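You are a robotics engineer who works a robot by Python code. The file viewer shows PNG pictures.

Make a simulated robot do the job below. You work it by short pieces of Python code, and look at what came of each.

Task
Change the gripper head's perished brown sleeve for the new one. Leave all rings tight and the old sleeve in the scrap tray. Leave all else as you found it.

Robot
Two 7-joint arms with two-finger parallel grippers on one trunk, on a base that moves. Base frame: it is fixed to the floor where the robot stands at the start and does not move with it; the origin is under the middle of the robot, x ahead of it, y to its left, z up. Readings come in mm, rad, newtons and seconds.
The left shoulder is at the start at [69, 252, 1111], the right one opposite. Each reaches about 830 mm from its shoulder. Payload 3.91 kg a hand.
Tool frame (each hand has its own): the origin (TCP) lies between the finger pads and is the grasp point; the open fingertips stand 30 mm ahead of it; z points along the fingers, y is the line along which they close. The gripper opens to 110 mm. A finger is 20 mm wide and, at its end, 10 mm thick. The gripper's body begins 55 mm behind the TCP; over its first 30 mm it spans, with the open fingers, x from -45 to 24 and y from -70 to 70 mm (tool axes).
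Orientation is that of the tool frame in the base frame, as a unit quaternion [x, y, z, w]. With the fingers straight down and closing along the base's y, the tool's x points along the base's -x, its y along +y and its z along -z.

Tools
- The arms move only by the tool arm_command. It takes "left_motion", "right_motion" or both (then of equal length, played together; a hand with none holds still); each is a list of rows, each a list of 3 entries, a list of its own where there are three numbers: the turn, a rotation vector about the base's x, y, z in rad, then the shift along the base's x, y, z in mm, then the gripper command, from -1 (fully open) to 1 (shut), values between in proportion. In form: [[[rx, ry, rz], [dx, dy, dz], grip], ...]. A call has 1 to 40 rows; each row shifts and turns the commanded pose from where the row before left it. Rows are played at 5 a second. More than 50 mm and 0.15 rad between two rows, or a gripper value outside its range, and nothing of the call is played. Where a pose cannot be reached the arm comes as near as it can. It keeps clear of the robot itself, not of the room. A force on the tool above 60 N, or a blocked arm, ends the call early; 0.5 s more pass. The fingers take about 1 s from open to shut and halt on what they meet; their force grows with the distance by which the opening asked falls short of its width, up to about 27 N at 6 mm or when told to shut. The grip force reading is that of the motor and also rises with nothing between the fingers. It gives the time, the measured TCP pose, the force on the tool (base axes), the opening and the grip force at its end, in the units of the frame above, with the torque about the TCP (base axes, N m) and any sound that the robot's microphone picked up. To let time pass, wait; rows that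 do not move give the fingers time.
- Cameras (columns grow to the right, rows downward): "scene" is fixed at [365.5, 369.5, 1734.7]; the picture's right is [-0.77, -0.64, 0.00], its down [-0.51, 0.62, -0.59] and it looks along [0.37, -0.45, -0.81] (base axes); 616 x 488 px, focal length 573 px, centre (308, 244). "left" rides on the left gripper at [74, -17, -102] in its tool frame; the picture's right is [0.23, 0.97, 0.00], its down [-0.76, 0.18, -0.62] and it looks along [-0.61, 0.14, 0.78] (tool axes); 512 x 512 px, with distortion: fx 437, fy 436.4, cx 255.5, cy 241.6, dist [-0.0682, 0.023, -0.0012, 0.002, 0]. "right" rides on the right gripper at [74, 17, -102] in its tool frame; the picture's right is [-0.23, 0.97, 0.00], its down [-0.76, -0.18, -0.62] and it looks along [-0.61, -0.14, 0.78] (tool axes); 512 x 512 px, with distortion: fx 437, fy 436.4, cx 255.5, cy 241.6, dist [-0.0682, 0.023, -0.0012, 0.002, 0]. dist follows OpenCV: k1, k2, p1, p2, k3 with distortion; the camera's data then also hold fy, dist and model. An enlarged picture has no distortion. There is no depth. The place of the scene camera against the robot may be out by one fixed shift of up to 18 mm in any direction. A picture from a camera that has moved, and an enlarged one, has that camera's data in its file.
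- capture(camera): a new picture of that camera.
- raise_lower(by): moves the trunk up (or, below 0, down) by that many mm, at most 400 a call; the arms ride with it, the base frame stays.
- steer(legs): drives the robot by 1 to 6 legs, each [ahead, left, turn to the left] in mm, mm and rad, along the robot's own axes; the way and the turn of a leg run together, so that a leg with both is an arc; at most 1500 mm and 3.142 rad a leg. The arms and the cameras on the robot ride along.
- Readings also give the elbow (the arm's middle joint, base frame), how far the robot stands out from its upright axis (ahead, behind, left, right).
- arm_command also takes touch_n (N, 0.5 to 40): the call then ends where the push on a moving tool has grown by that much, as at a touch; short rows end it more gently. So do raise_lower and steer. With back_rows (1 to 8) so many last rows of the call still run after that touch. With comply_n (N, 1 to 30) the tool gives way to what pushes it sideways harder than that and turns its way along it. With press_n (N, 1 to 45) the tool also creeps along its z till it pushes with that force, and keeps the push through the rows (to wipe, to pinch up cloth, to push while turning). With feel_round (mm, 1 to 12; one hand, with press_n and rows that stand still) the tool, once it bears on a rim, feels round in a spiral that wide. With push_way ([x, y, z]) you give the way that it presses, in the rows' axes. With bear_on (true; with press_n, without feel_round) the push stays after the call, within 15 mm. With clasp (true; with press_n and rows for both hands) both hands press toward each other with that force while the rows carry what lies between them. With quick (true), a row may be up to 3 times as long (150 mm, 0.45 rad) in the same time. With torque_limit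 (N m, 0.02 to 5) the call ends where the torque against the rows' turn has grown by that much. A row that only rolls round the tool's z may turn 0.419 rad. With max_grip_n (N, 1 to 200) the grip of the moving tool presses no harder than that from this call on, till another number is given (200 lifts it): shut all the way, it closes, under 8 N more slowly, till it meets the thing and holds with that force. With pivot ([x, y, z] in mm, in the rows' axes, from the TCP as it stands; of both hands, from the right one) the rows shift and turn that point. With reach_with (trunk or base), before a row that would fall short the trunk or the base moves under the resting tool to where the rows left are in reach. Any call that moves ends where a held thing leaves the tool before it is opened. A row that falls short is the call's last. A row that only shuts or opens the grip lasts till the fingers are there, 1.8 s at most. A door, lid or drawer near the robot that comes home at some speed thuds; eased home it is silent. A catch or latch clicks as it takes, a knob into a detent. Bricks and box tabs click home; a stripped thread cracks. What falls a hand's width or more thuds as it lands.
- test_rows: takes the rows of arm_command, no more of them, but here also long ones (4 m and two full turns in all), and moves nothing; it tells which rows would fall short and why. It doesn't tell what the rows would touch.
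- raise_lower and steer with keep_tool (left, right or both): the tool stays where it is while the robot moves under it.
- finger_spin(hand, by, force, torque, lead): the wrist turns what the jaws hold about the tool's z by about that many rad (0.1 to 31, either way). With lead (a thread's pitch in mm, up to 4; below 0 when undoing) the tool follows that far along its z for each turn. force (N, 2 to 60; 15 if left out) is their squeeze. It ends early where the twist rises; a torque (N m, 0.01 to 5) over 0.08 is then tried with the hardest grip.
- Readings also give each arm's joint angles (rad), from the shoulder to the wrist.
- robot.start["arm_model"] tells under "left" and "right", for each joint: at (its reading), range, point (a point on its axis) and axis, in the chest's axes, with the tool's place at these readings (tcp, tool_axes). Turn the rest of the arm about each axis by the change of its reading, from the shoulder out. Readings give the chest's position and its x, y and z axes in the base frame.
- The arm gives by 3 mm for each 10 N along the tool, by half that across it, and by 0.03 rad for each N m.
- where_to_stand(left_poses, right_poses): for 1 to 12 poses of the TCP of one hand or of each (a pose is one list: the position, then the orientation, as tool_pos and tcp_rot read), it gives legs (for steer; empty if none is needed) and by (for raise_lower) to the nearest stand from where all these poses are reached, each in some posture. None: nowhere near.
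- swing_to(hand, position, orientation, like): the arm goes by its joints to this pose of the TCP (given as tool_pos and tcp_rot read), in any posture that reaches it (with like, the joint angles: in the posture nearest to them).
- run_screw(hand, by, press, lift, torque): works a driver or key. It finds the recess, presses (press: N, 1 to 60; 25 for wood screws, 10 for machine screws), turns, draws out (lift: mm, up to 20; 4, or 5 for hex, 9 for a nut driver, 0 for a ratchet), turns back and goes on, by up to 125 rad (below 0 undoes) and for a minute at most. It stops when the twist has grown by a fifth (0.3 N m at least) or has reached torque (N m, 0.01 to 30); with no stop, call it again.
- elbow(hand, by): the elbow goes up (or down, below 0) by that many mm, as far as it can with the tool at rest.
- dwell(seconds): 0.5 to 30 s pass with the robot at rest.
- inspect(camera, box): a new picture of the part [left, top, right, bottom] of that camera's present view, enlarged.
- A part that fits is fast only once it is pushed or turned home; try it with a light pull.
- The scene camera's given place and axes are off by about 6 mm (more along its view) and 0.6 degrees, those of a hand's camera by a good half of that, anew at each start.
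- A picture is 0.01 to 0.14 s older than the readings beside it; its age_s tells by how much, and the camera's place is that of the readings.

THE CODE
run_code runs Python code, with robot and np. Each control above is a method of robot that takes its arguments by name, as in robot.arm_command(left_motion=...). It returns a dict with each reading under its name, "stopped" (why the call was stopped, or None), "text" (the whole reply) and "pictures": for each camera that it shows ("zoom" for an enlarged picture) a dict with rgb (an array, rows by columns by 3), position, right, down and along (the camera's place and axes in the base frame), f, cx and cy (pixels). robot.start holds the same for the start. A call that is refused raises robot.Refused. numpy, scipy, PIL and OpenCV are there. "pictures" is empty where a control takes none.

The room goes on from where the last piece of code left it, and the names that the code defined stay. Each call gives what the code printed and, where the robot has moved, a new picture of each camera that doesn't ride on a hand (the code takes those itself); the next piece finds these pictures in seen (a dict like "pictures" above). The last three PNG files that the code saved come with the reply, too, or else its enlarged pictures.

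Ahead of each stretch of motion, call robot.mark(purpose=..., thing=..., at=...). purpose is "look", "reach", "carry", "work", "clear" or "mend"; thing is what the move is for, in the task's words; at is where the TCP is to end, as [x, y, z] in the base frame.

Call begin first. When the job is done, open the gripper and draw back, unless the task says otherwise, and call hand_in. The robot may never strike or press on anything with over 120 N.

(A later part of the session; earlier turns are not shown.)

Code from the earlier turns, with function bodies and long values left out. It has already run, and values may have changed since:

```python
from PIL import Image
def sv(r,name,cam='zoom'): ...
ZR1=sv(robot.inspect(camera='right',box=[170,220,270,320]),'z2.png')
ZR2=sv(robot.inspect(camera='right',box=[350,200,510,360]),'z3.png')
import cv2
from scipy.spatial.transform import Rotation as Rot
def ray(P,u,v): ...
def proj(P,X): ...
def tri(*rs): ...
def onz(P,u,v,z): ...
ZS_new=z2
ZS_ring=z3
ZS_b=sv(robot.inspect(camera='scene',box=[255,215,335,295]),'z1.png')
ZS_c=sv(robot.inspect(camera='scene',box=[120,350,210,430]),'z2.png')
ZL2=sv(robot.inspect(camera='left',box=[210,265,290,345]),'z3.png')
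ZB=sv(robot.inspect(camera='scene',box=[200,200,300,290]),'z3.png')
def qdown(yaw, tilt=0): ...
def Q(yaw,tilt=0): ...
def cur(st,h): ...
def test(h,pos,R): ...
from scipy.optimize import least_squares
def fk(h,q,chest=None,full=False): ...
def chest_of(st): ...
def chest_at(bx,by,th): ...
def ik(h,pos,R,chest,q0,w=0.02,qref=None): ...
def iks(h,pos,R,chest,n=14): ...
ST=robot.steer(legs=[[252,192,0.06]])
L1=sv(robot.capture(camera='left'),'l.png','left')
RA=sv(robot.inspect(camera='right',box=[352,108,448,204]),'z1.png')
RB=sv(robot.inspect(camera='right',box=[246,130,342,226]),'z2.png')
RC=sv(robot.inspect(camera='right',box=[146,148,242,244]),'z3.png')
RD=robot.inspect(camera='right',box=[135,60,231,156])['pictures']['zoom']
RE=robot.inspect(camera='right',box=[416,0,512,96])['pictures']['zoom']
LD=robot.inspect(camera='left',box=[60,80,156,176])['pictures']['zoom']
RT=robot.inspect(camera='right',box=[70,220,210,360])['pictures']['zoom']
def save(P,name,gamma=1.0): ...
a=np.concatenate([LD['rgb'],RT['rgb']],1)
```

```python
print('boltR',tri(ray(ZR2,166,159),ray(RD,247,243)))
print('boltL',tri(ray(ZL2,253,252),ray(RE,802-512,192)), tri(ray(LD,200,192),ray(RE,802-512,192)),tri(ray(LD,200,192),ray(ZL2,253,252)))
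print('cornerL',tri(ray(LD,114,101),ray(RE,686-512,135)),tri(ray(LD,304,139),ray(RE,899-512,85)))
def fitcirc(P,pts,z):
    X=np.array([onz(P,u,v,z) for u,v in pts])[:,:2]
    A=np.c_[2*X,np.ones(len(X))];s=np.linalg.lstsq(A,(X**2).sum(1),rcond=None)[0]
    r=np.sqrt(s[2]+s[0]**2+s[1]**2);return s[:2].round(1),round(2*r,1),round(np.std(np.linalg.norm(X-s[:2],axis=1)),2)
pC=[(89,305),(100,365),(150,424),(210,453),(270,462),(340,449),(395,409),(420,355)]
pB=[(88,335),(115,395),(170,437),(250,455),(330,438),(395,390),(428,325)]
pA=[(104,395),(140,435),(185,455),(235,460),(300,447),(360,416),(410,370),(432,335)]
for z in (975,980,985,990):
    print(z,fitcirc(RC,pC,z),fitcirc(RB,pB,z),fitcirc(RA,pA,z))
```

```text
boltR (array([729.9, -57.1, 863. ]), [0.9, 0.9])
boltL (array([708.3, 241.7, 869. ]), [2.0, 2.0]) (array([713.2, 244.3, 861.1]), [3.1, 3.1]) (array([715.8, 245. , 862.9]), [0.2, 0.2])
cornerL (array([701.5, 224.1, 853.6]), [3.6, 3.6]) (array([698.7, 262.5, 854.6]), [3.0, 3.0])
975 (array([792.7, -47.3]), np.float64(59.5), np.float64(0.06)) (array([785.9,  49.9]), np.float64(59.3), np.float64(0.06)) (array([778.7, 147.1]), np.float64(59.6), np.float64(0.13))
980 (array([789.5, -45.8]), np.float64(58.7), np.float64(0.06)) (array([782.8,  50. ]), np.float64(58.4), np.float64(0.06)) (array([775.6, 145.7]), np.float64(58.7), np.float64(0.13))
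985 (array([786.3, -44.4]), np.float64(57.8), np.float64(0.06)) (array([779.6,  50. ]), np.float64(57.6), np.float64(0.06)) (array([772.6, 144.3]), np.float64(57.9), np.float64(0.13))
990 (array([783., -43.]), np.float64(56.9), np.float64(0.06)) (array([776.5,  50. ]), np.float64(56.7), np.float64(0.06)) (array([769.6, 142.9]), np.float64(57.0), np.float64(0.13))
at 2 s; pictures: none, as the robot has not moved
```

```python
ch=chest_of(ST)
ring=np.array([776,146,980.])
print(test('right',[776,146,1000],qdown(0.5)))
print(test('right',[720,-90,1100],qdown(0.5)))
for nm,h,p,R in (('Lring','left',[776,146,990],qdown(0)),('Rready','right',[720,-90,1100],qdown(0.5)),('Rring','right',[776,146,990],qdown(0.5)),('Rnew','right',[700,-312,890],qdown(0.3)),('Rtray',"right",[970,-190,905],Rot.from_euler('y',-0.3)*qdown(0.2))):
    print(nm)
    for q,m,el in iks(h,p,R,ch): print('  ',q.round(2),round(m,2),el.round(0))
```

```text
right hand would fall short: row 1 (row 1: joint 2 at its end (1 is at the shoulder); short by 142.0 mm and 0.244 rad; another posture of the arm reaches the last pose; with reach_with the robot looks for a place from which the rows are in reach)
every row is in reach
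Lring
   [ 2.25 -0.08 -1.61  1.15  1.75 -1.6   1.17] 0.33 [ 629.  417. 1167.]
   [ 2.28 -0.08 -1.66  1.15 -1.34  1.56 -1.98] 0.32 [ 627.  416. 1177.]
Rready
   [-0.13  2.21  0.9   1.86  2.1  -1.57  0.31] 0.35 [ 489. -294. 1276.]
   [ 2.46  1.03 -1.52  1.86 -1.26  1.88 -2.69] 0.13 [ 528. -309. 1188.]
Rring
   [ 2.29  0.4  -1.66  1.59 -1.38  1.56 -2.41] 0.44 [ 647. -134. 1176.]
   [ 2.27  0.4  -1.64  1.59  1.75 -1.58  0.74] 0.43 [ 648. -135. 1172.]
Rnew
   [ 0.07  1.83  0.13  1.76  1.75 -1.23 -0.01] 0.74 [ 413. -367. 1179.]
   [ 1.57  1.5  -1.13  1.76  1.53 -1.51  0.01] 0.49 [ 399. -377. 1099.]
   [ 2.25 -0.13  1.85  1.76  1.44  1.29  1.31] 0.27 [ 659.  -17. 1162.]
   [ 2.2  -0.14  1.79  1.76 -1.65 -1.35 -1.84] 0.26 [ 661.  -13. 1146.]
   [-0.    2.34 -0.28  1.76 -0.79  0.73  2.83] 0.17 [ 479. -288. 1294.]
Rtray
   [ 1.91  0.72 -1.29  0.92  1.3  -1.34  0.04] 0.67 [ 608. -232. 1075.]
   [ 1.73  0.64 -0.84  0.92  0.97 -1.49 -0.04] 0.51 [ 611. -215. 1036.]
   [ 2.09 -0.14  1.7   0.92  1.68  1.25  2.19] 0.26 [ 662.  -13. 1113.]
   [-0.89  2.45  1.06  0.92  1.86 -1.05  0.04] 0.11 [ 613. -225. 1145.]
   [ 1.63  0.53 -0.47  0.92 -2.46  1.6   3.  ] 0.0 [ 616. -190. 1008.]
at 2 s; pictures: scene
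```

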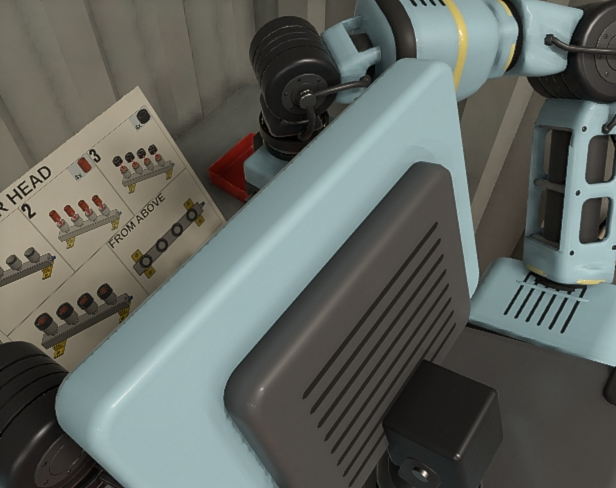

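```python
q0=np.array(ST['right_joint angles'])
def showpath(h,qa,qb,n=9):
    for s in np.linspace(0,1,n):
        P,Rt,pts=fk(h,qa+(qb-qa)*s,ch,True);print('   ',round(s,2),P.round(0),Rt[:,2].round(2),'el',pts[3].round(0),'wr',pts[5].round(0))
for pos in ([730,-80,1100],[740,-70,1120]):
  for seed,yaw in (([2.4,1.0,-1.5,1.8,-1.3,1.8,-2.2],1.0),([2.4,1.0,-1.5,1.8,1.8,-1.8,0.5],0.5)):
    q,e,m=ik('right',np.array(pos,float),qdown(yaw),ch,np.array(seed));print(pos,q.round(2),round(e,3),m.min().round(2));showpath('right',q0,q)
```

```text
[730, -80, 1100] [ 2.21  0.96 -1.18  1.88 -1.35  2.01 -3.  ] 2.373 0.0
    0.0 [ 648.   38. 1217.] [ 0. -0. -1.] el [ 462. -206. 1376.] wr [ 648.   38. 1407.]
    0.12 [ 651.  -78. 1244.] [ 0.11  0.03 -0.99] el [ 395. -269. 1356.] wr [ 629.  -84. 1433.]
    0.25 [ 634. -175. 1238.] [ 0.17  0.1  -0.98] el [ 345. -320. 1307.] wr [ 602. -194. 1424.]
    0.38 [ 621. -237. 1200.] [ 0.18  0.2  -0.96] el [ 325. -358. 1242.] wr [ 587. -276. 1383.]
    0.5 [ 626. -256. 1149.] [ 0.14  0.31 -0.94] el [ 337. -378. 1175.] wr [ 598. -315. 1327.]
    0.62 [ 649. -236. 1105.] [ 0.08  0.37 -0.93] el [ 379. -380. 1124.] wr [ 634. -306. 1281.]
    0.75 [ 679. -188. 1083.] [ 0.    0.35 -0.94] el [ 440. -366. 1100.] wr [ 678. -253. 1261.]
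    0.88 [ 705. -127. 1082.] [-0.03  0.22 -0.98] el [ 504. -335. 1110.] wr [ 711. -169. 1267.]
    1.0 [ 721.  -70. 1098.] [ 0.02 -0.01 -1.  ] el [ 556. -293. 1151.] wr [ 717.  -69. 1288.]
[730, -80, 1100] [ 2.49  0.99 -1.56  1.83  1.89 -1.85  0.44] 0.0 0.15
    0.0 [ 648.   38. 1217.] [ 0. -0. -1.] el [ 462. -206. 1376.] wr [ 648.   38. 1407.]
    0.12 [ 670.   19. 1288.] [ 0.22  0.59 -0.78] el [ 387. -269. 1358.] wr [ 628.  -92. 1436.]
    0.25 [ 699.  -56. 1387.] [ 0.54  0.82 -0.19] el [ 333. -321. 1307.] wr [ 596. -212. 1424.]
    0.38 [ 726. -193. 1439.] [0.76 0.55 0.33] el [ 312. -358. 1239.] wr [ 581. -298. 1376.]
    0.5 [ 771. -312. 1390.] [0.91 0.12 0.4 ] el [ 328. -379. 1172.] wr [ 598. -335. 1315.]
    0.62 [ 831. -326. 1276.] [ 1.   -0.04  0.04] el [ 375. -381. 1126.] wr [ 641. -319. 1268.]
    0.75 [ 859. -235. 1168.] [ 0.89  0.12 -0.45] el [ 437. -367. 1114.] wr [ 691. -258. 1253.]
    0.88 [ 817. -126. 1106.] [ 0.49  0.24 -0.84] el [ 497. -338. 1139.] wr [ 723. -171. 1266.]
    1.0 [ 730.  -80. 1100.] [ 0. -0. -1.] el [ 536. -300. 1195.] wr [ 730.  -80. 1290.]
[740, -70, 1120] [ 2.28  0.91 -1.23  1.82 -1.33  2.01 -3.  ] 2.525 0.0
    0.0 [ 648.   38. 1217.] [ 0. -0. -1.] el [ 462. -206. 1376.] wr [ 648.   38. 1407.]
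    0.12 [ 651.  -81. 1248.] [ 0.12  0.04 -0.99] el [ 393. -270. 1355.] wr [ 628.  -88. 1436.]
    0.25 [ 634. -180. 1242.] [ 0.18  0.12 -0.98] el [ 343. -323. 1304.] wr [ 599. -203. 1427.]
    0.38 [ 622. -242. 1203.] [ 0.19  0.24 -0.95] el [ 324. -360. 1236.] wr [ 585. -287. 1384.]
    0.5 [ 630. -259. 1152.] [ 0.16  0.35 -0.92] el [ 340. -379. 1169.] wr [ 600. -326. 1327.]
    0.62 [ 657. -235. 1111.] [ 0.09  0.41 -0.91] el [ 387. -379. 1119.] wr [ 640. -314. 1283.]
    0.75 [ 689. -182. 1092.] [ 0.01  0.39 -0.92] el [ 451. -361. 1101.] wr [ 688. -256. 1267.]
    0.88 [ 715. -119. 1096.] [-0.03  0.24 -0.97] el [ 516. -328. 1118.] wr [ 721. -165. 1280.]
    1.0 [ 730.  -60. 1118.] [ 0.02 -0.   -1.  ] el [ 564. -282. 1167.] wr [ 725.  -60. 1308.]
[740, -70, 1120] [ 2.53  0.93 -1.57  1.75  1.91 -1.87  0.43] 0.0 0.14
    0.0 [ 648.   38. 1217.] [ 0. -0. -1.] el [ 462. -206. 1376.] wr [ 648.   38. 1407.]
    0.12 [ 671.   17. 1293.] [ 0.23  0.6  -0.77] el [ 386. -271. 1356.] wr [ 627.  -97. 1439.]
    0.25 [ 700.  -66. 1397.] [ 0.55  0.82 -0.16] el [ 332. -324. 1303.] wr [ 595. -221. 1427.]
    0.38 [ 727. -209. 1447.] [0.77 0.53 0.37] el [ 313. -361. 1232.] wr [ 581. -309. 1377.]
    0.5 [ 774. -329. 1392.] [0.91 0.09 0.41] el [ 334. -380. 1165.] wr [ 602. -345. 1314.]
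    0.62 [ 840. -334. 1277.] [ 1.   -0.05  0.04] el [ 385. -379. 1121.] wr [ 650. -325. 1270.]
    0.75 [ 871. -233. 1175.] [ 0.88  0.14 -0.45] el [ 451. -362. 1114.] wr [ 703. -259. 1260.]
    0.88 [ 828. -118. 1120.] [ 0.49  0.25 -0.84] el [ 510. -329. 1146.] wr [ 736. -166. 1279.]
    1.0 [ 740.  -70. 1120.] [ 0. -0. -1.] el [ 545. -287. 1209.] wr [ 740.  -70. 1310.]
at 2 s; pictures: none, as the robot has not moved
```

```python
def gcmd(gap): return float(np.clip(1-2*gap/110.0,-1,1))
def show(st,hs=('left','right')):
    print('t',st['t'],'stopped',st['stopped'])
    for h in hs:
        R=Rot.from_quat(st[h+'_tcp_rot']); rv=(R*qdown(0).inv()).as_euler('zyx')
        print(h,st[h+'_tool_pos'],'yaw,p,r',rv.round(3),'F',st[h+'_wrist_force'],'M',st[h+'_moment'],'gap',st[h+'_finger_gap'],'gf',st[h+'_finger_force'],'q',st[h+'_joint angles'],'el',st[h+'_elbow'])
    extra=[l for l in st['text'].split('\n') if not l.startswith(('left_','right_','t:','trunk','robot x','stands','chest'))]
    if extra: print(extra)
G={'left':-1.0,'right':-1.0}
from scipy.spatial.transform import Slerp
def mkrows(h,wps,step=40,astep=0.13,st=None,n=None,smooth=True):
    """wps: list of (pos,Rot or None,grip or None); eased path with rounded corners"""
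    st=st or ST
    p0,R0_=cur(st,h); P=[p0];Rs=[R0_];Gs=[G[h]]
    for p,R,g in wps:
        P.append(np.array(p,float));Rs.append(R if R is not None else Rs[-1]);Gs.append(Gs[-1] if g is None else g)
    L=[max(np.linalg.norm(P[i+1]-P[i])/step,(Rs[i+1]*Rs[i].inv()).magnitude()/astep,1e-3) for i in range(len(wps))]
    S=np.r_[0,np.cumsum(L)]
    N=n or max(1,int(np.ceil(S[-1]*(1.15 if smooth else 1))))
    u=np.linspace(0,1,N+1)
    if smooth and N>3: u=u-0.13*np.sin(2*np.pi*u)/(2*np.pi)*1.0
    s=np.clip(u*S[-1],0,S[-1])
    PP=np.stack([np.interp(s,S,np.array(P)[:,k]) for k in range(3)],1)
    RR=Slerp(S,Rot.concatenate(Rs))(s); GG=np.interp(s,S,Gs)
    return [[[float(x) for x in (RR[i+1]*RR[i].inv()).as_rotvec()],[float(x) for x in PP[i+1]-PP[i]],float(GG[i+1])] for i in range(N)]
def play(h,rows,**kw):
    global ST
    ST=robot.arm_command(**{h+'_motion':rows},**kw); G[h]=rows[-1][2]; show(ST,(h,)); return ST
def go(h,wps,step=40,astep=0.13,n=None,smooth=True,**kw):
    return play(h,mkrows(h,wps,step,astep,n=n,smooth=smooth),**kw)
pr=np.array([730,-80,1090.]); Rr=qdown(-0.3)
q,e,m=ik('right',pr,Rr,ch,np.array([2.4,1.0,-1.5,1.8,-1.3,1.8,-2.2]));print(q.round(2),e,m.round(2))
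robot.mark(purpose='reach',thing='old brown sleeve',at=list(pr))
ST=robot.swing_to(hand='right',position=list(pr),orientation=list(Rr.as_quat()),like=[float(x) for x in q]);show(ST)
rows=mkrows('left',[([776,146,1075],qdown(0),gcmd(80))])
print(robot.test_rows(left_motion=rows)['text'])
```

```text
[ 2.48  1.   -1.58  1.85 -1.26  1.83 -1.9 ] 0.00016354789866708673 [0.49 1.4  0.99 0.67 1.6  0.18 1.11]
t 8.1 stopped None
left [564.8, 380.4, 1206.3] yaw,p,r [ 0.06  -0.    -0.002] F [0.0, -0.3, -0.4] M [-0.02, 0.02, -0.01] gap 110.1 gf 0.1 q [2.635, 0.688, -1.241, 2.009, 2.304, -1.941, 1.543] el [519.6, 658.8, 1264.9]
right [729.5, -78.5, 1089.8] yaw,p,r [-0.301  0.001  0.004] F [-0.2, 0.7, -0.1] M [0.03, -0.03, -0.01] gap 110.1 gf 0.3 q [2.452, 1.002, -1.538, 1.845, -1.269, 1.847, -1.892] el [536.4, -299.0, 1188.0]
every row is in reach
at 8 s; pictures: scene
```

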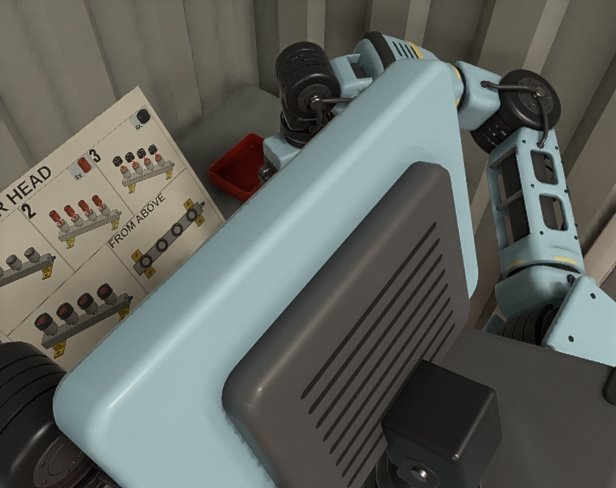

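```python
rows=mkrows('left',[([776,146,1070],qdown(-1.51),gcmd(80))])
t=robot.test_rows(left_motion=rows)['text'];print(t)
if 'every row' in t:
    robot.mark(purpose='reach',thing="ring over the brown sleeve",at=[776,146,1070])
    play('left',rows)
    L2=sv(robot.capture(camera='left'),'l.png','left')
    R2=sv(robot.capture(camera='right'),'r.png','right')
```

```text
every row is in reach
t 12.0 stopped None
left [773.9, 149.1, 1071.5] yaw,p,r [-1.514 -0.003  0.   ] F [-0.3, -0.7, -1.4] M [0.01, -0.01, 0.03] gap 80.0 gf 0.1 q [2.344, -0.106, -1.471, 1.058, 1.768, -1.759, -0.375] el [621.6, 409.8, 1198.2]
["left joints allow a turn about the tool's z of: [2.618, -3.491]"]
at 12 s; pictures: scene, l.png, r.png
```

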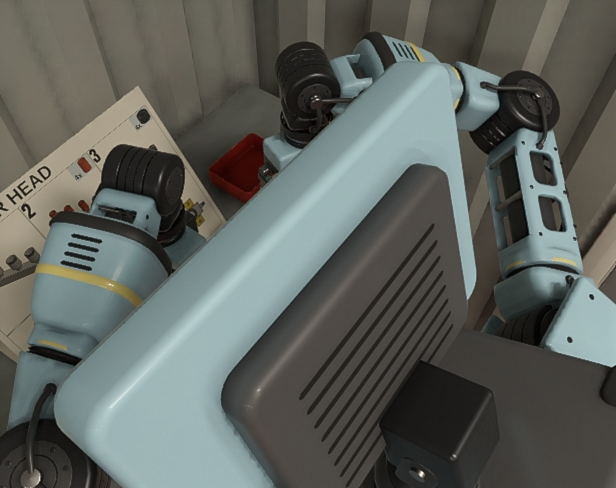

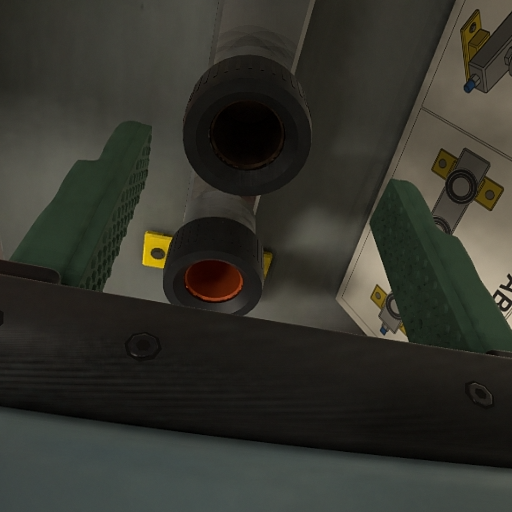

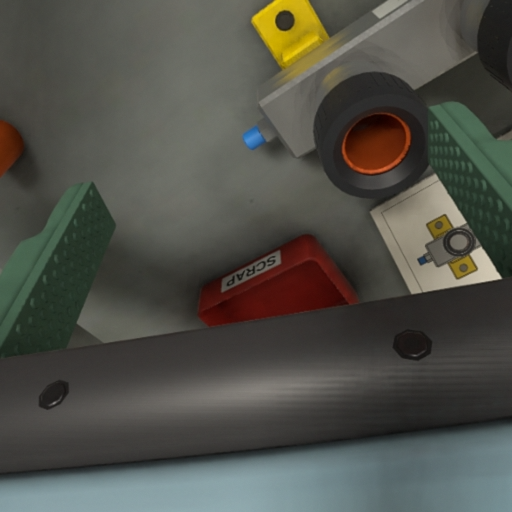

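```python
LA=robot.inspect(camera='left',box=[168,45,328,205])['pictures']['zoom'];save(LA,'z1.png',0.55)
LB=robot.inspect(camera='left',box=[135,190,295,350])['pictures']['zoom'];save(LB,'z2.png',0.55)
RF=robot.inspect(camera='right',box=[300,60,450,210])['pictures']['zoom'];save(RF,'z3.png',0.6)
LFa=robot.inspect(camera='left',box=[60,105,180,225])['pictures']['zoom']
LFb=robot.inspect(camera='left',box=[350,165,470,285])['pictures']['zoom']
```

```text
at 12 s; pictures: z1.png, z2.png, z3.png
```

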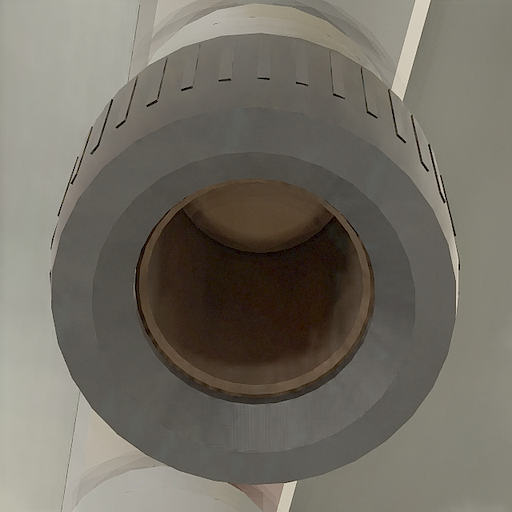

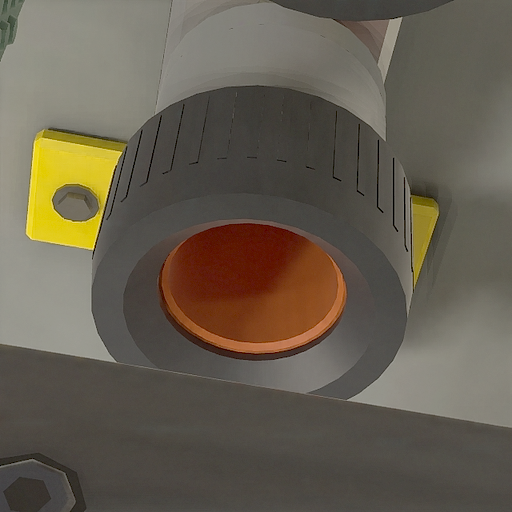

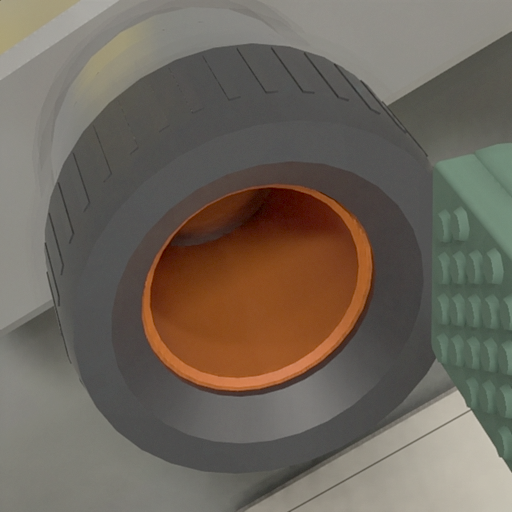

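```python
pLA=[(51,295),(60,345),(100,413),(170,467),(250,484),(330,470),(410,415),(445,360),(456,310),(250,106)]
pLB=[(92,300),(100,340),(113,360),(345,398),(385,365),(404,330),(250,193)]
pRF=[(84,385),(110,425),(165,461),(230,473),(300,462),(370,425),(420,378)]
for z in (975,980,985,990,995):
    print(z,'r3 L',*fitcirc(LA,pLA,z),'R',*fitcirc(RA,pA,z),'| r2 L',*fitcirc(LB,pLB,z),'R',*fitcirc(RB,pB,z),'| r1',*fitcirc(RF,pRF,z),*fitcirc(RC,pC,z))
a=np.concatenate([LFa['rgb'],LFb['rgb']],1).astype(float)/255;Image.fromarray((255*a**0.55).astype(np.uint8)).save('z1.png')
p,R=cur(ST,'left');Rm=R.as_matrix()
print('cam in tool',Rm.T@(L2['position']-p))
for P in (LFa,LFb):
    print(proj(P,np.array([p+Rm@np.array([x,y,30]) for y in (-40,40) for x in (-10,10)])).round(0).tolist())
```

```text
975 r3 L [776.1 129.9] 62.4 0.17 R [778.7 147.1] 59.6 0.13 | r2 L [782.2  27.4] 62.3 0.21 R [785.9  49.9] 59.3 0.06 | r1 [791.3 -39.9] 62.0 0.1 [792.7 -47.3] 59.5 0.06
980 r3 L [775.5 132.3] 60.8 0.17 R [775.6 145.7] 58.7 0.13 | r2 L [781.5  32.3] 60.7 0.21 R [782.8  50. ] 58.4 0.06 | r1 [788.4 -40. ] 60.6 0.1 [789.5 -45.8] 58.7 0.06
985 r3 L [774.9 134.6] 59.2 0.16 R [772.6 144.3] 57.9 0.13 | r2 L [780.7  37.3] 59.1 0.2 R [779.6  50. ] 57.6 0.06 | r1 [785.5 -40.1] 59.1 0.09 [786.3 -44.4] 57.8 0.06
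990 r3 L [774.3 136.9] 57.6 0.16 R [769.6 142.9] 57.0 0.13 | r2 L [780.   42.2] 57.5 0.2 R [776.5  50. ] 56.7 0.06 | r1 [782.5 -40.1] 57.7 0.09 [783. -43.] 56.9 0.06
995 r3 L [773.7 139.3] 56.0 0.15 R [766.6 141.5] 56.1 0.13 | r2 L [779.2  47.2] 55.9 0.19 R [773.4  50. ] 55.8 0.06 | r1 [779.6 -40.2] 56.3 0.09 [779.8 -41.6] 56.0 0.06
cam in tool [ 73.26374013 -16.60321359 -99.65318701]
[[317.0, 316.0], [332.0, 91.0], [1231.0, 497.0], [1320.0, 304.0]]
[[-907.0, 61.0], [-892.0, -166.0], [16.0, 243.0], [106.0, 49.0]]
at 12 s; pictures: z1.png
```

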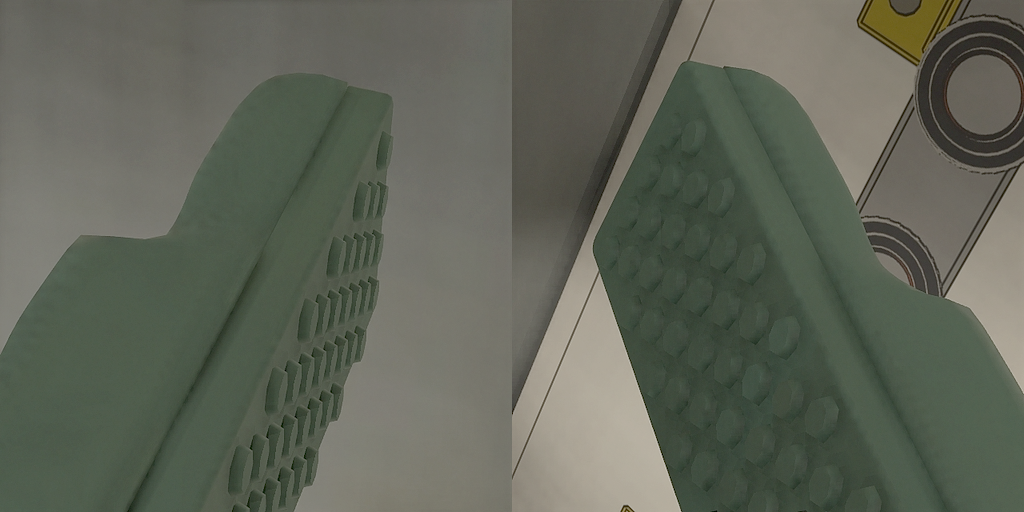

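```python
RFa=robot.inspect(camera='right',box=[30,165,150,285])['pictures']['zoom']
RFb=robot.inspect(camera='right',box=[392,85,512,205])['pictures']['zoom']
RG=robot.inspect(camera='right',box=[240,0,336,96])['pictures']['zoom']
def cat(Ps,name,g=0.55):
    a=np.concatenate([P['rgb'] for P in Ps],1).astype(float)/255;Image.fromarray((255*a**g).astype(np.uint8)).save(name)
cat([RFa,RFb],'z1.png');cat([RG],'z2.png',0.8)
p,R=cur(ST,'right');Rm=R.as_matrix()
print('cam in tool',Rm.T@(R2['position']-p))
for P in (RFa,RFb):
    print(proj(P,np.array([p+Rm@np.array([x,y,30]) for y in (-55,55) for x in (-10,10)])).round(0).tolist())
# left fingertips at full opening, from the earlier picture
im=Image.fromarray(L1['rgb'].astype(np.uint8))
a=np.concatenate([np.asarray(im.crop(b).resize((512,512),Image.BICUBIC)) for b in ((40,95,168,223),(384,170,512,298))],1)/255.
Image.fromarray((255*a**0.55).astype(np.uint8)).save('z3.png')
ST2=ST
```

```text
cam in tool [  74.25073059   14.39628004 -102.01527399]
[[419.0, 257.0], [323.0, 72.0], [1660.0, 14.0], [1663.0, -214.0]]
[[-1086.0, 592.0], [-1181.0, 408.0], [145.0, 350.0], [149.0, 124.0]]
at 12 s; pictures: z1.png, z2.png, z3.png
```

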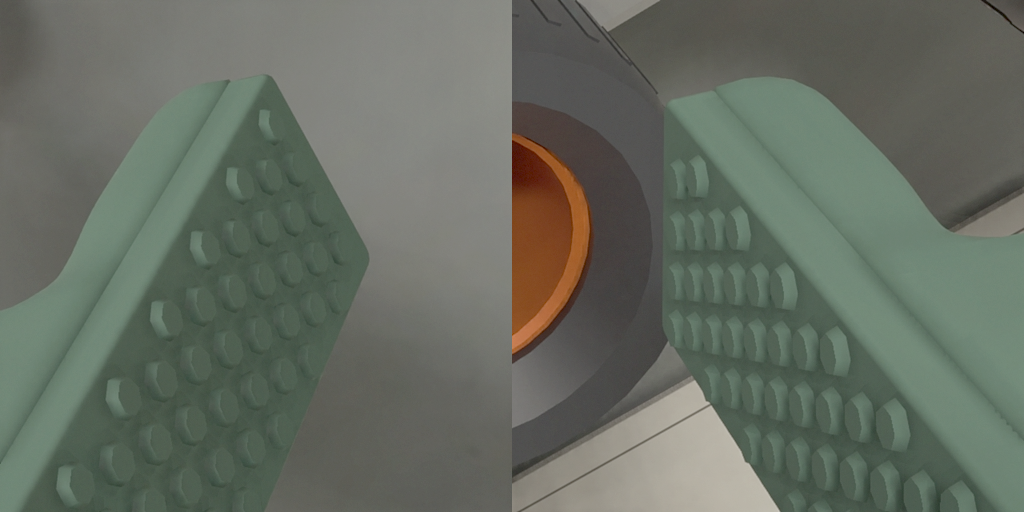

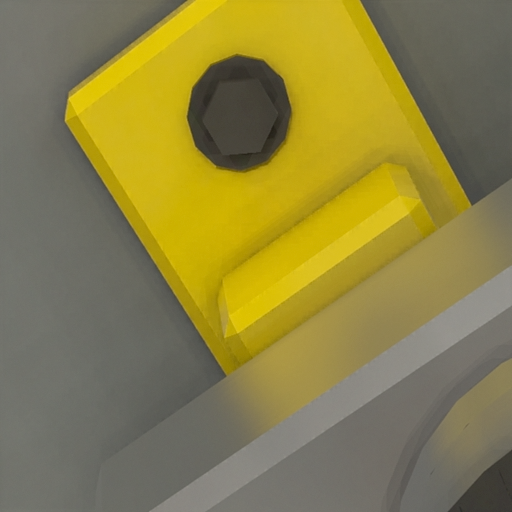

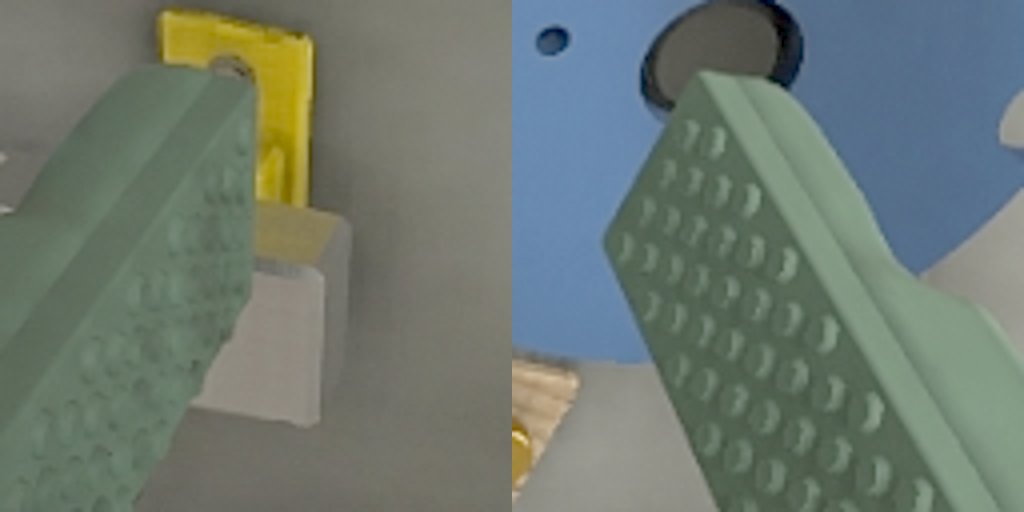

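```python
def corr(P,d):
    B=np.array([P['right'],P['down'],P['along']],float).T
    Bn=B@Rot.from_rotvec(d[3:]).as_matrix()
    Q_=dict(P);Q_['position']=np.array(P['position'])+B@d[:3];Q_['right'],Q_['down'],Q_['along']=Bn.T
    return Q_
ST1L=(np.array([563.2,378.7,1206.3]),Rot.from_quat([-0.03,1.0,0.0,0.001]))
fobs=[('left',LFa,cur(ST2,'left'),80,1,-1,(393,93)),('left',LFa,cur(ST2,'left'),80,-1,-1,(378,305)),
('left',LFb,cur(ST2,'left'),80,1,1,(176,61)),('left',LFb,cur(ST2,'left'),80,-1,1,(80,251)),
('left',LD,ST1L,110.1,1,-1,(238,193)),('left',LD,ST1L,110.1,-1,-1,(234,478)),
('left',L1,ST1L,110.1,1,1,(431.1,187.1)),('left',L1,ST1L,110.1,-1,1,(406.4,230.6)),
('right',RFa,cur(ST2,'right'),110.1,1,-1,(270,73)),('right',RFa,cur(ST2,'right'),110.1,-1,-1,(371,259)),
('right',RFb,cur(ST2,'right'),110.1,1,1,(152,101)),('right',RFb,cur(ST2,'right'),110.1,-1,1,(152,332))]
pobs={'boltR':[('right',ZR2,(166,159)),('right',RD,(247,243)),('right',RG,(240,115)),('left',LB,(73,207)),('scene',ZS_b,(312,369))],
'boltL':[('left',ZL2,(253,252)),('right',RE,(290,192)),('scene',ZS_c,(404,345))],
'c1':[('left',ZL2,(181,184)),('left',LD,(116,103)),('right',RE,(177,137))],
'c2':[('left',ZL2,(342,203)),('left',LD,(302,141)),('right',RE,(386,88))],
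'new':[('scene',ZS_new,(319,194)),('right',ZR1,(234,299))]}
pinit={'boltR':[730,-57,860],'boltL':[712,244,860],'c1':[700,224,850],'c2':[700,262,850],'new':[700,-312,890]}
cobs=[('left',LA,pLA,2),('right',RA,pA,2),('left',LB,pLB,1),('right',RB,pB,1),('right',RC,pC,0),('right',RF,pRF,0),
 ('scene',ZS_ring,[(185,222),(205,165),(250,132),(300,124),(355,140),(385,175)],2),
 ('scene',ZB,[(108,325),(130,275),(170,247),(215,238),(265,253),(292,285)],1),
 ('scene',ZB,[(308,120),(325,78),(360,54),(400,45),(450,56),(480,85)],0)]
extra=[]
def solve():
    names=list(pobs)
    def un(x):
        D={'left':x[0:6],'right':x[6:12],'scene':x[12:18]};fn=x[18:21];C=x[21:27].reshape(3,2);zt,dia=x[27:29]
        return D,fn,C,zt,dia,{n:x[29+3*i:32+3*i] for i,n in enumerate(names)}
    def res(x):
        D,fn,C,zt,dia,Pt=un(x);r=[]
        for h in D:
            k=2.0 if h=='scene' else 1
            r+=list(D[h][:3]/(2.5*k*(1.5 if h=='scene' else 1)))+list(D[h][3:]/(0.005*k))
        r+=list((fn-np.array([0.3,0.3,0.3]))/0.5)
        for h,P,(p,R),gap,sx,sy,uv in fobs:
            X=p+R.apply([sx*(10-fn[0]),sy*(gap/2+fn[1]),30-fn[2]]);o,d=ray(corr(P,D[h]),*uv);r+=list(np.cross(X-o,d)/0.4)
        for n in names:
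            for h,P,uv in pobs[n]:
                o,d=ray(corr(P,D[h]),*uv);r+=list(np.cross(Pt[n]-o,d)/(0.3+0.0015*np.linalg.norm(Pt[n]-o)))
        for h,P,pts,i in cobs:
            Pc=corr(P,D[h]);X=np.array([onz(Pc,u,v,zt) for u,v in pts])[:,:2]
            r+=list((np.linalg.norm(X-C[i],axis=1)-dia/2)/(0.8 if h!='scene' else 1.5))
        r+=list((C[0]+C[2]-2*C[1])/0.1); r.append((Pt['boltR'][2]-Pt['boltL'][2])/0.1); r.append((Pt['c1'][2]-Pt['c2'][2])/0.1)
        return np.array(r)
    x0=np.r_[np.zeros(21),[780,-40,776,50,772,140],995,56,np.concatenate([pinit[n] for n in names])]
    s=least_squares(res,x0,x_scale='jac');cov=np.linalg.inv(s.jac.T@s.jac);sd=np.sqrt(np.diag(cov))
    D,fn,C,zt,dia,Pt=un(s.x)
    print('cost',s.cost,len(s.fun));print({h:D[h].round(4).tolist() for h in D});print(fn.round(2),C.round(1).tolist(),zt.round(1),dia.round(1),'sd',sd[25:29].round(2));print({n:Pt[n].round(1).tolist() for n in Pt})
    return D,C,zt,dia,Pt
D,C,zt,dia,Pt=solve()
```

```text
cost 52.11568030124578 174
{'left': [-4.9021, -0.6347, 0.8061, 0.0033, 0.0024, -0.0033], 'right': [3.1688, -0.4704, 4.7477, -0.0046, -0.0068, 0.0047], 'scene': [3.2161, 2.8756, 0.7784, 0.0013, 0.0056, -0.005]}
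[0.28 0.45 0.51] [[780.6, -40.3], [774.6, 49.9], [768.7, 140.1]] 996.9 55.0 sd [0.35 0.49 1.03 0.39]
{'boltR': [735.6, -58.5, 858.4], 'boltL': [716.3, 242.3, 858.4], 'c1': [704.0, 221.7, 854.5], 'c2': [701.7, 259.2, 854.5], 'new': [691.9, -308.1, 899.3]}
at 12 s; pictures: none, as the robot has not moved
```

```python
def onaxis(P,uv,c,r):
    o,d=ray(P,*uv);a=d[:2]@d[:2];b=2*(o[:2]-c)@d[:2];cc=(o[:2]-c)@(o[:2]-c)-r*r
    disc=b*b-4*a*cc
    return [(o+d*((-b+s*np.sqrt(disc))/(2*a))).round(1) for s in (-1,1)] if disc>0 else None
def tang(P,uv,c):
    o,d=ray(P,*uv);n=np.array([d[1],-d[0]]);n/=np.linalg.norm(n);t=((c-o[:2])@d[:2])/(d[:2]@d[:2]);return round(abs((o[:2]-c)@n),1),round((o+t*d)[2],1)
RBc=corr(RB,D['right']);LBc=corr(LB,D['left']);LAc=corr(LA,D['left']);RFc=corr(RF,D['right'])
print('ring radius',tang(RBc,(77,270),C[1]),tang(RBc,(434,265),C[1]),tang(LBc,(103,225),C[1]),tang(LBc,(413,270),C[1]))
print('cup radius',tang(LBc,(158,100),C[1]),tang(LBc,(385,120),C[1]))
print('ring bottom',onaxis(RBc,(250,69),C[1],28.5),onaxis(LBc,(255,86),C[1],28.5),onaxis(LAc,(255,34),C[2],28.5))
print('cup bottom',onaxis(RBc,(240,3),C[1],23.5),onaxis(LBc,(270,3),C[1],23.5),onaxis(LAc,(260,5),C[2],23.5))
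pin=[(163,283),(178,320),(215,345),(255,352),(300,343),(335,320),(347,290)]
for z in (984,987,990,993): print(z,fitcirc(LBc,pin,z))
for z in (845,848,851): print(z,onz(corr(ZS_new,D['scene']),300,301,z).round(1),onz(corr(ZR1,D['right']),246,178,z).round(1))
```

```text
ring radius (np.float64(28.7), np.float64(982.1)) (np.float64(28.9), np.float64(996.3)) (np.float64(27.9), np.float64(982.7)) (np.float64(28.9), np.float64(986.7))
cup radius (np.float64(23.1), np.float64(941.6)) (np.float64(23.9), np.float64(940.1))
ring bottom [array([746.5,  54.2, 967.8]), array([802.7,  54.7, 854.9])] [array([767.1,  77.3, 968.3]), array([774.5,  21.4, 889.1])] [array([760.6, 167.4, 969.1]), array([773.8, 112. , 757.2])]
cup bottom [array([751.5,  54.2, 931.9]), array([797.7,  54.6, 832.6])] [array([768.6,  72.6, 932.3]), array([775.1,  26.4, 857.7])] [array([762.4, 162.7, 933.9]), array([773.7, 117.1, 745.6])]
984 (array([776.,  44.]), np.float64(33.9), np.float64(0.22))
987 (array([775.6,  46.9]), np.float64(33.4), np.float64(0.21))
990 (array([775.1,  49.7]), np.float64(32.8), np.float64(0.21))
993 (array([774.7,  52.6]), np.float64(32.3), np.float64(0.2))
845 [ 693.8 -313.7  845. ] [ 697.4 -310.5  845. ]
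848 [ 692.7 -311.4  848. ] [ 695.  -309.6  848. ]
851 [ 691.6 -309.1  851. ] [ 692.6 -308.6  851. ]
at 12 s; pictures: none, as the robot has not moved
```

```python
robot.mark(purpose='reach',thing="ring over the brown sleeve",at=[768.7,140.1,999])
go('left',[([769.5,141,1040],qdown(-1.51),gcmd(74)),([768.7,140.1,999],qdown(-1.51),gcmd(72))],step=22)
L3=sv(robot.capture(camera='left'),'l.png','left');save(L3,'l.png',0.6)
ST3=ST
```

```text
t 13.3 stopped None
left [769.7, 138.0, 998.2] yaw,p,r [-1.504e+00  1.000e-03  1.000e-03] F [0.0, -0.2, -0.1] M [0.01, -0.02, -0.03] gap 72.0 gf 0.1 q [2.234, -0.099, -1.543, 1.143, 1.705, -1.646, -0.311] el [630.0, 412.6, 1160.4]
["left joints allow a turn about the tool's z of: [2.618, -3.316]"]
at 13 s; pictures: scene, l.png
```

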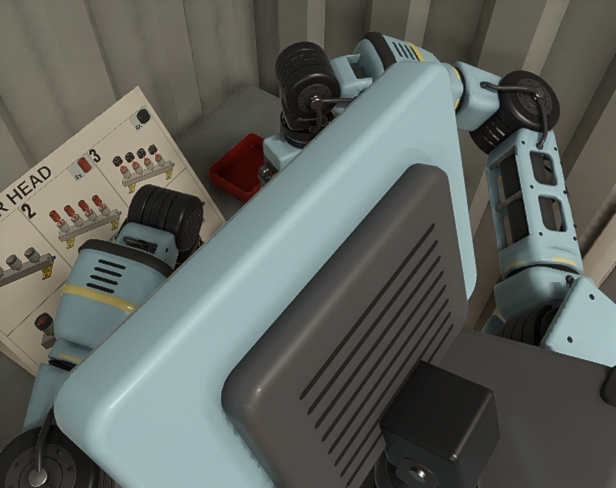

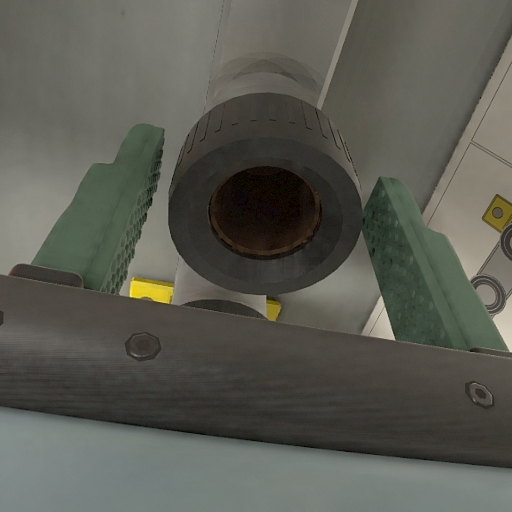

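```python
LC=robot.inspect(camera='left',box=[150,80,380,310])['pictures']['zoom'];save(LC,'z1.png',0.55)
from scipy.ndimage import map_coordinates, gaussian_filter
def edgepts(P,Pc,c,z,dia,angs,w=2.0):
    img=gaussian_filter(np.asarray(P['rgb']).astype(float)**0.6,(1,1,0));out=[]
    for a in np.radians(angs):
        rr=np.linspace(dia/2-w,dia/2+w,61);X=np.c_[c[0]+rr*np.cos(a),c[1]+rr*np.sin(a),np.full(61,z)]
        uv=proj(Pc,X)
        if uv.min()<2 or uv.max()>509: continue
        v=np.stack([map_coordinates(img[...,k],[uv[:,1],uv[:,0]],order=1) for k in range(3)],1)
        g=np.linalg.norm(np.gradient(v,axis=0),axis=1);out.append(tuple(uv[g.argmax()]))
    return out
def overlay(P,Pc,circs,name,pts=(),g=0.55):
    a=(255*(np.asarray(P['rgb'])/255.)**g).astype(np.uint8).copy()
    for c,z,dia in circs:
        t=np.linspace(0,2*np.pi,60);uv=proj(Pc,np.c_[c[0]+dia/2*np.cos(t),c[1]+dia/2*np.sin(t),np.full(60,z)])
        for u,v in uv: cv2.circle(a,(int(round(u)),int(round(v))),1,(0,255,255),-1)
    for u,v in pts: cv2.circle(a,(int(round(u)),int(round(v))),1,(255,0,0),-1)
    Image.fromarray(a).save(name)
LCc=corr(LC,D['left'])
pLC=edgepts(LC,LCc,C[2],zt,dia,range(-160,-15,12),2.5)
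overlay(LC,LCc,[(C[2],zt,dia),(C[2],968,57.5)],'z2.png',pLC)
for z in (994,996,998,1000): print(z,*fitcirc(LCc,pLC,z),'|',*fitcirc(LAc,pLA,z))
```

```text
994 [768.5 135.9] 57.1 0.06 | [769.1 138.7] 55.9 0.15
996 [768.  137.3] 56.0 0.05 | [768.9 139.6] 55.2 0.14
998 [767.5 138.7] 54.9 0.05 | [768.7 140.5] 54.6 0.14
1000 [767.  140.1] 53.8 0.05 | [768.4 141.4] 54.0 0.14
at 13 s; pictures: z1.png, z2.png
```

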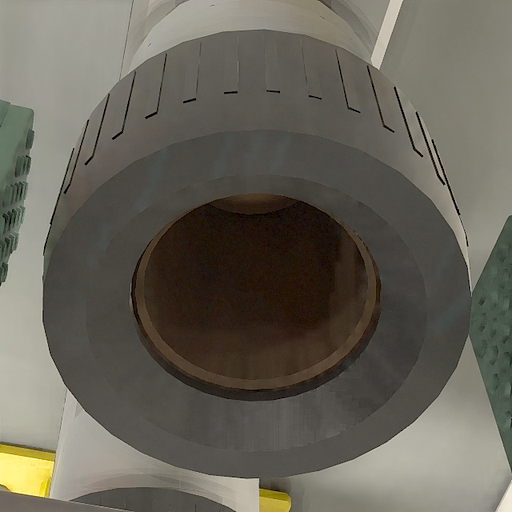

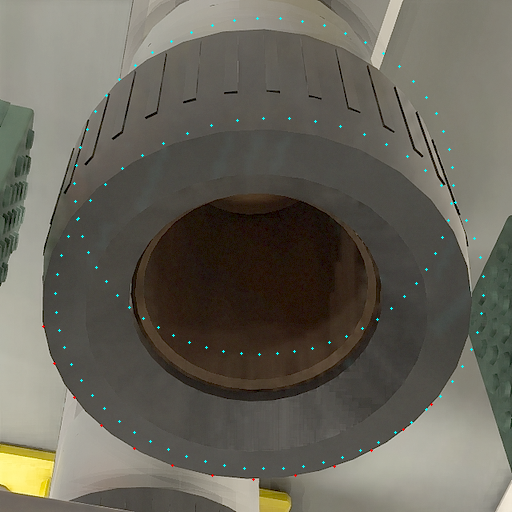

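```python
robot.mark(purpose='work',thing="ring over the brown sleeve",at=[767.6,139.2,999])
play('left',[[[0,0,0],[-2.1,1.2,0.8],gcmd(64)],[[0,0,0],[0,0,0],1.0],[[0,0,0],[0,0,0],1.0],[[0,0,0],[0,0,0],1.0]])
LC2=robot.inspect(camera='left',box=[150,80,380,310])['pictures']['zoom'];save(LC2,'z1.png',0.55)
ST4=ST
P_=corr(LC2,D['left']);pp=edgepts(LC2,P_,np.array([767.5,138.8]),998.3,54.7,range(-160,-15,12),2.0);print(fitcirc(P_,pp,998.3))
```

```text
t 14.4 stopped None
left [766.6, 136.8, 998.3] yaw,p,r [-1.504e+00  1.000e-03 -1.000e-03] F [-1.8, -1.7, -1.2] M [0.01, -0.12, -0.02] gap 56.2 gf 26.9 q [2.234, -0.093, -1.539, 1.155, 1.707, -1.648, -0.305] el [630.2, 411.2, 1155.7]
["left joints allow a turn about the tool's z of: [2.618, -3.316]"]
(array([767.7, 138.4]), np.float64(54.7), np.float64(0.06))
at 14 s; pictures: scene, z1.png
```

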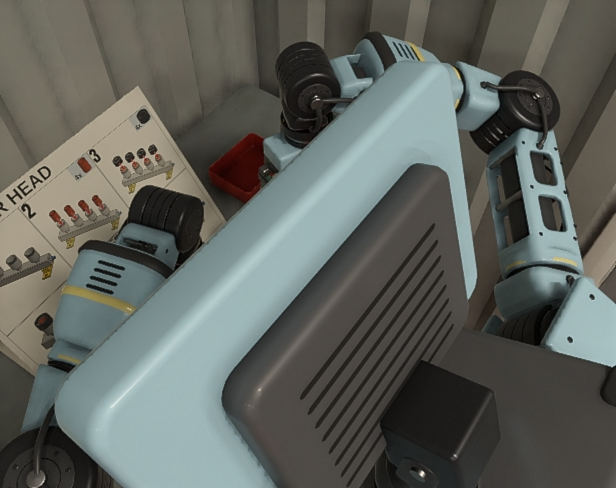

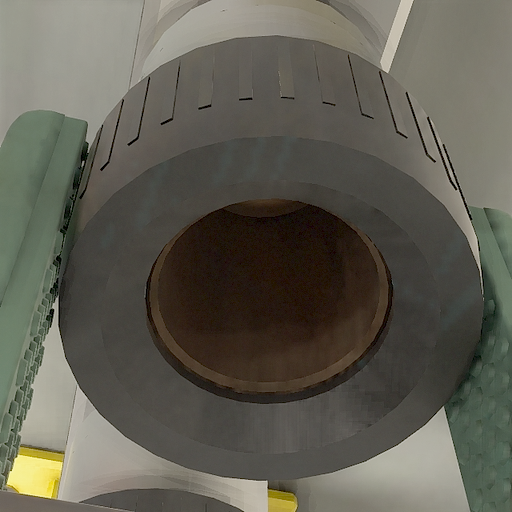

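```python
play('left',[[[0,0,0.03],[0,0,0],1.0]]*3,pivot=[0,1.3,0])
LC3=robot.inspect(camera='left',box=[150,80,380,310])['pictures']['zoom'];save(LC3,'z1.png',0.55)
```

```text
t 15.4 stopped None
left [766.7, 136.8, 998.3] yaw,p,r [-1.419 -0.    -0.003] F [-1.2, -1.9, -0.6] M [-0.01, 0.07, -0.11] gap 56.0 gf 27.0 q [2.234, -0.094, -1.538, 1.155, 1.705, -1.648, -0.22] el [630.2, 411.2, 1155.7]
["left joints allow a turn about the tool's z of: [2.793, -3.316]"]
at 15 s; pictures: scene, z1.png
```

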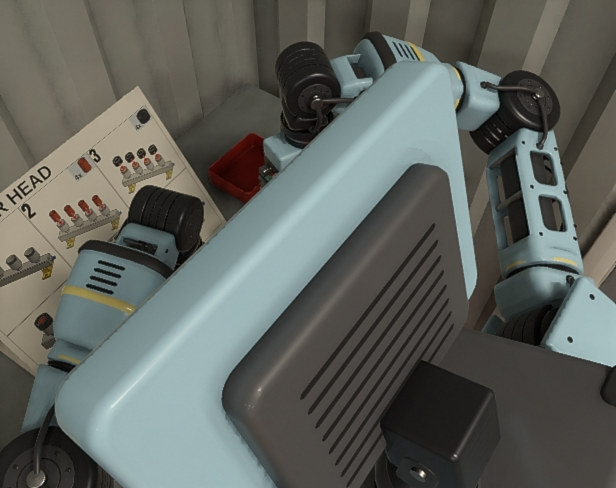

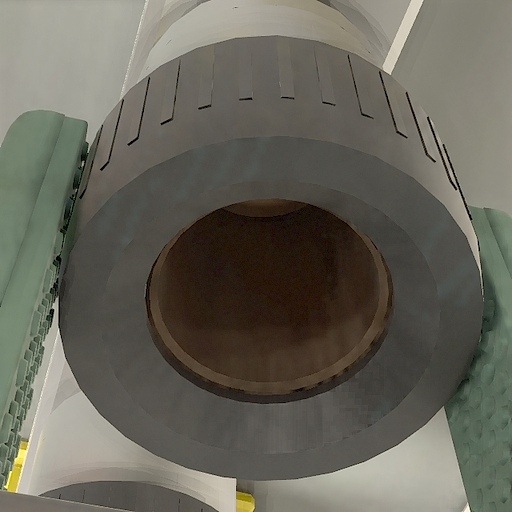

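```python
def roll(total,dz,g,amax=0.3):
    n=int(np.ceil(abs(total)/amax))+1
    w=np.ones(n);w[0]=w[-1]=0.5;w/=w.sum()
    return [[[0,0,float(total*x)],[0,0,float(dz*x)],g] for x in w]
try:
    play('left',roll(3.0,1.3,1.0)+[[[0,0,0],[0,0,0],1.0]]*2,pivot=[0,1.3,0])
except robot.Refused as e:
    print('refused',e)
    play('left',roll(3.0,1.3,1.0,0.148)+[[[0,0,0],[0,0,0],1.0]]*2,pivot=[0,1.3,0])
LC4=robot.inspect(camera='left',box=[150,80,380,310])['pictures']['zoom'];save(LC4,'z1.png',0.55)
L4=robot.capture(camera='left')['pictures']['left'];save(L4,'l.png',0.6)
```

```text
t 18.0 stopped None
left [767.7, 139.3, 999.3] yaw,p,r [ 1.586 -0.    -0.003] F [-1.8, -2.0, 1.1] M [0.06, 0.07, 0.04] gap 56.0 gf 26.6 q [2.292, -0.091, -1.677, 1.161, 1.829, -1.543, 2.766] el [621.4, 413.0, 1190.9]
["left joints allow a turn about the tool's z of: [5.76, -0.175]"]
at 18 s; pictures: scene, z1.png, l.png
```

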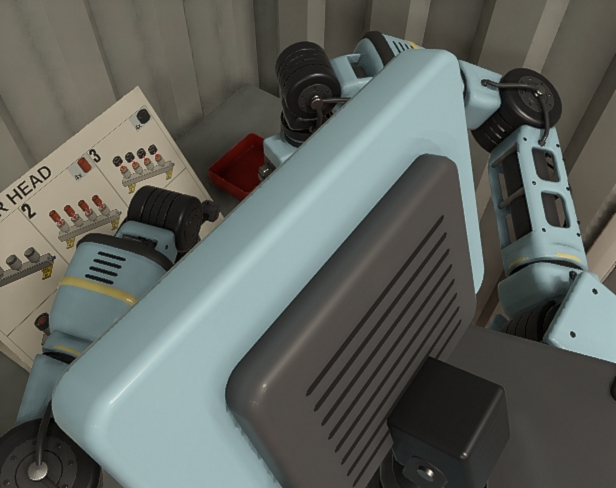

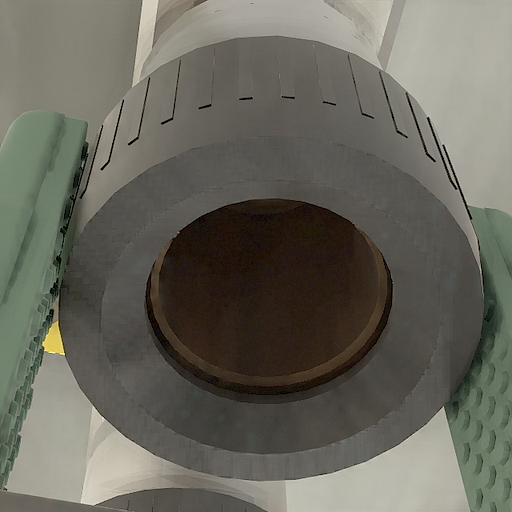

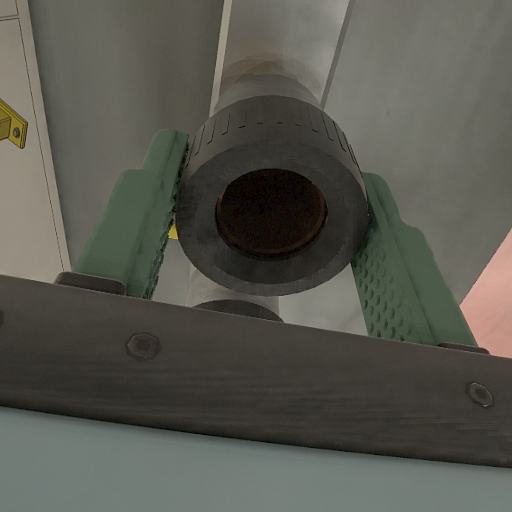

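```python
ST5=ST
ST=robot.finger_spin(hand='left',by=-14,force=20,lead=-3.0);show(ST,('left',))
LC5=robot.inspect(camera='left',box=[150,80,380,310])['pictures']['zoom'];save(LC5,'z1.png',0.55)
L5=robot.capture(camera='left')['pictures']['left'];save(L5,'l.png',0.6)
```

```text
t 82.5 stopped None
left [768.4, 136.9, 1006.6] yaw,p,r [-0.128  0.001  0.01 ] F [-1.2, 0.9, -0.6] M [-0.03, -0.01, -0.02] gap 71.5 gf 0.1 q [1.894, -0.195, -1.03, 1.143, 1.141, -2.011, 1.009] el [627.1, 383.4, 1076.0]
['fingers rolled: -13.998', 'strokes: 6']
at 83 s; pictures: scene, z1.png, l.png
```

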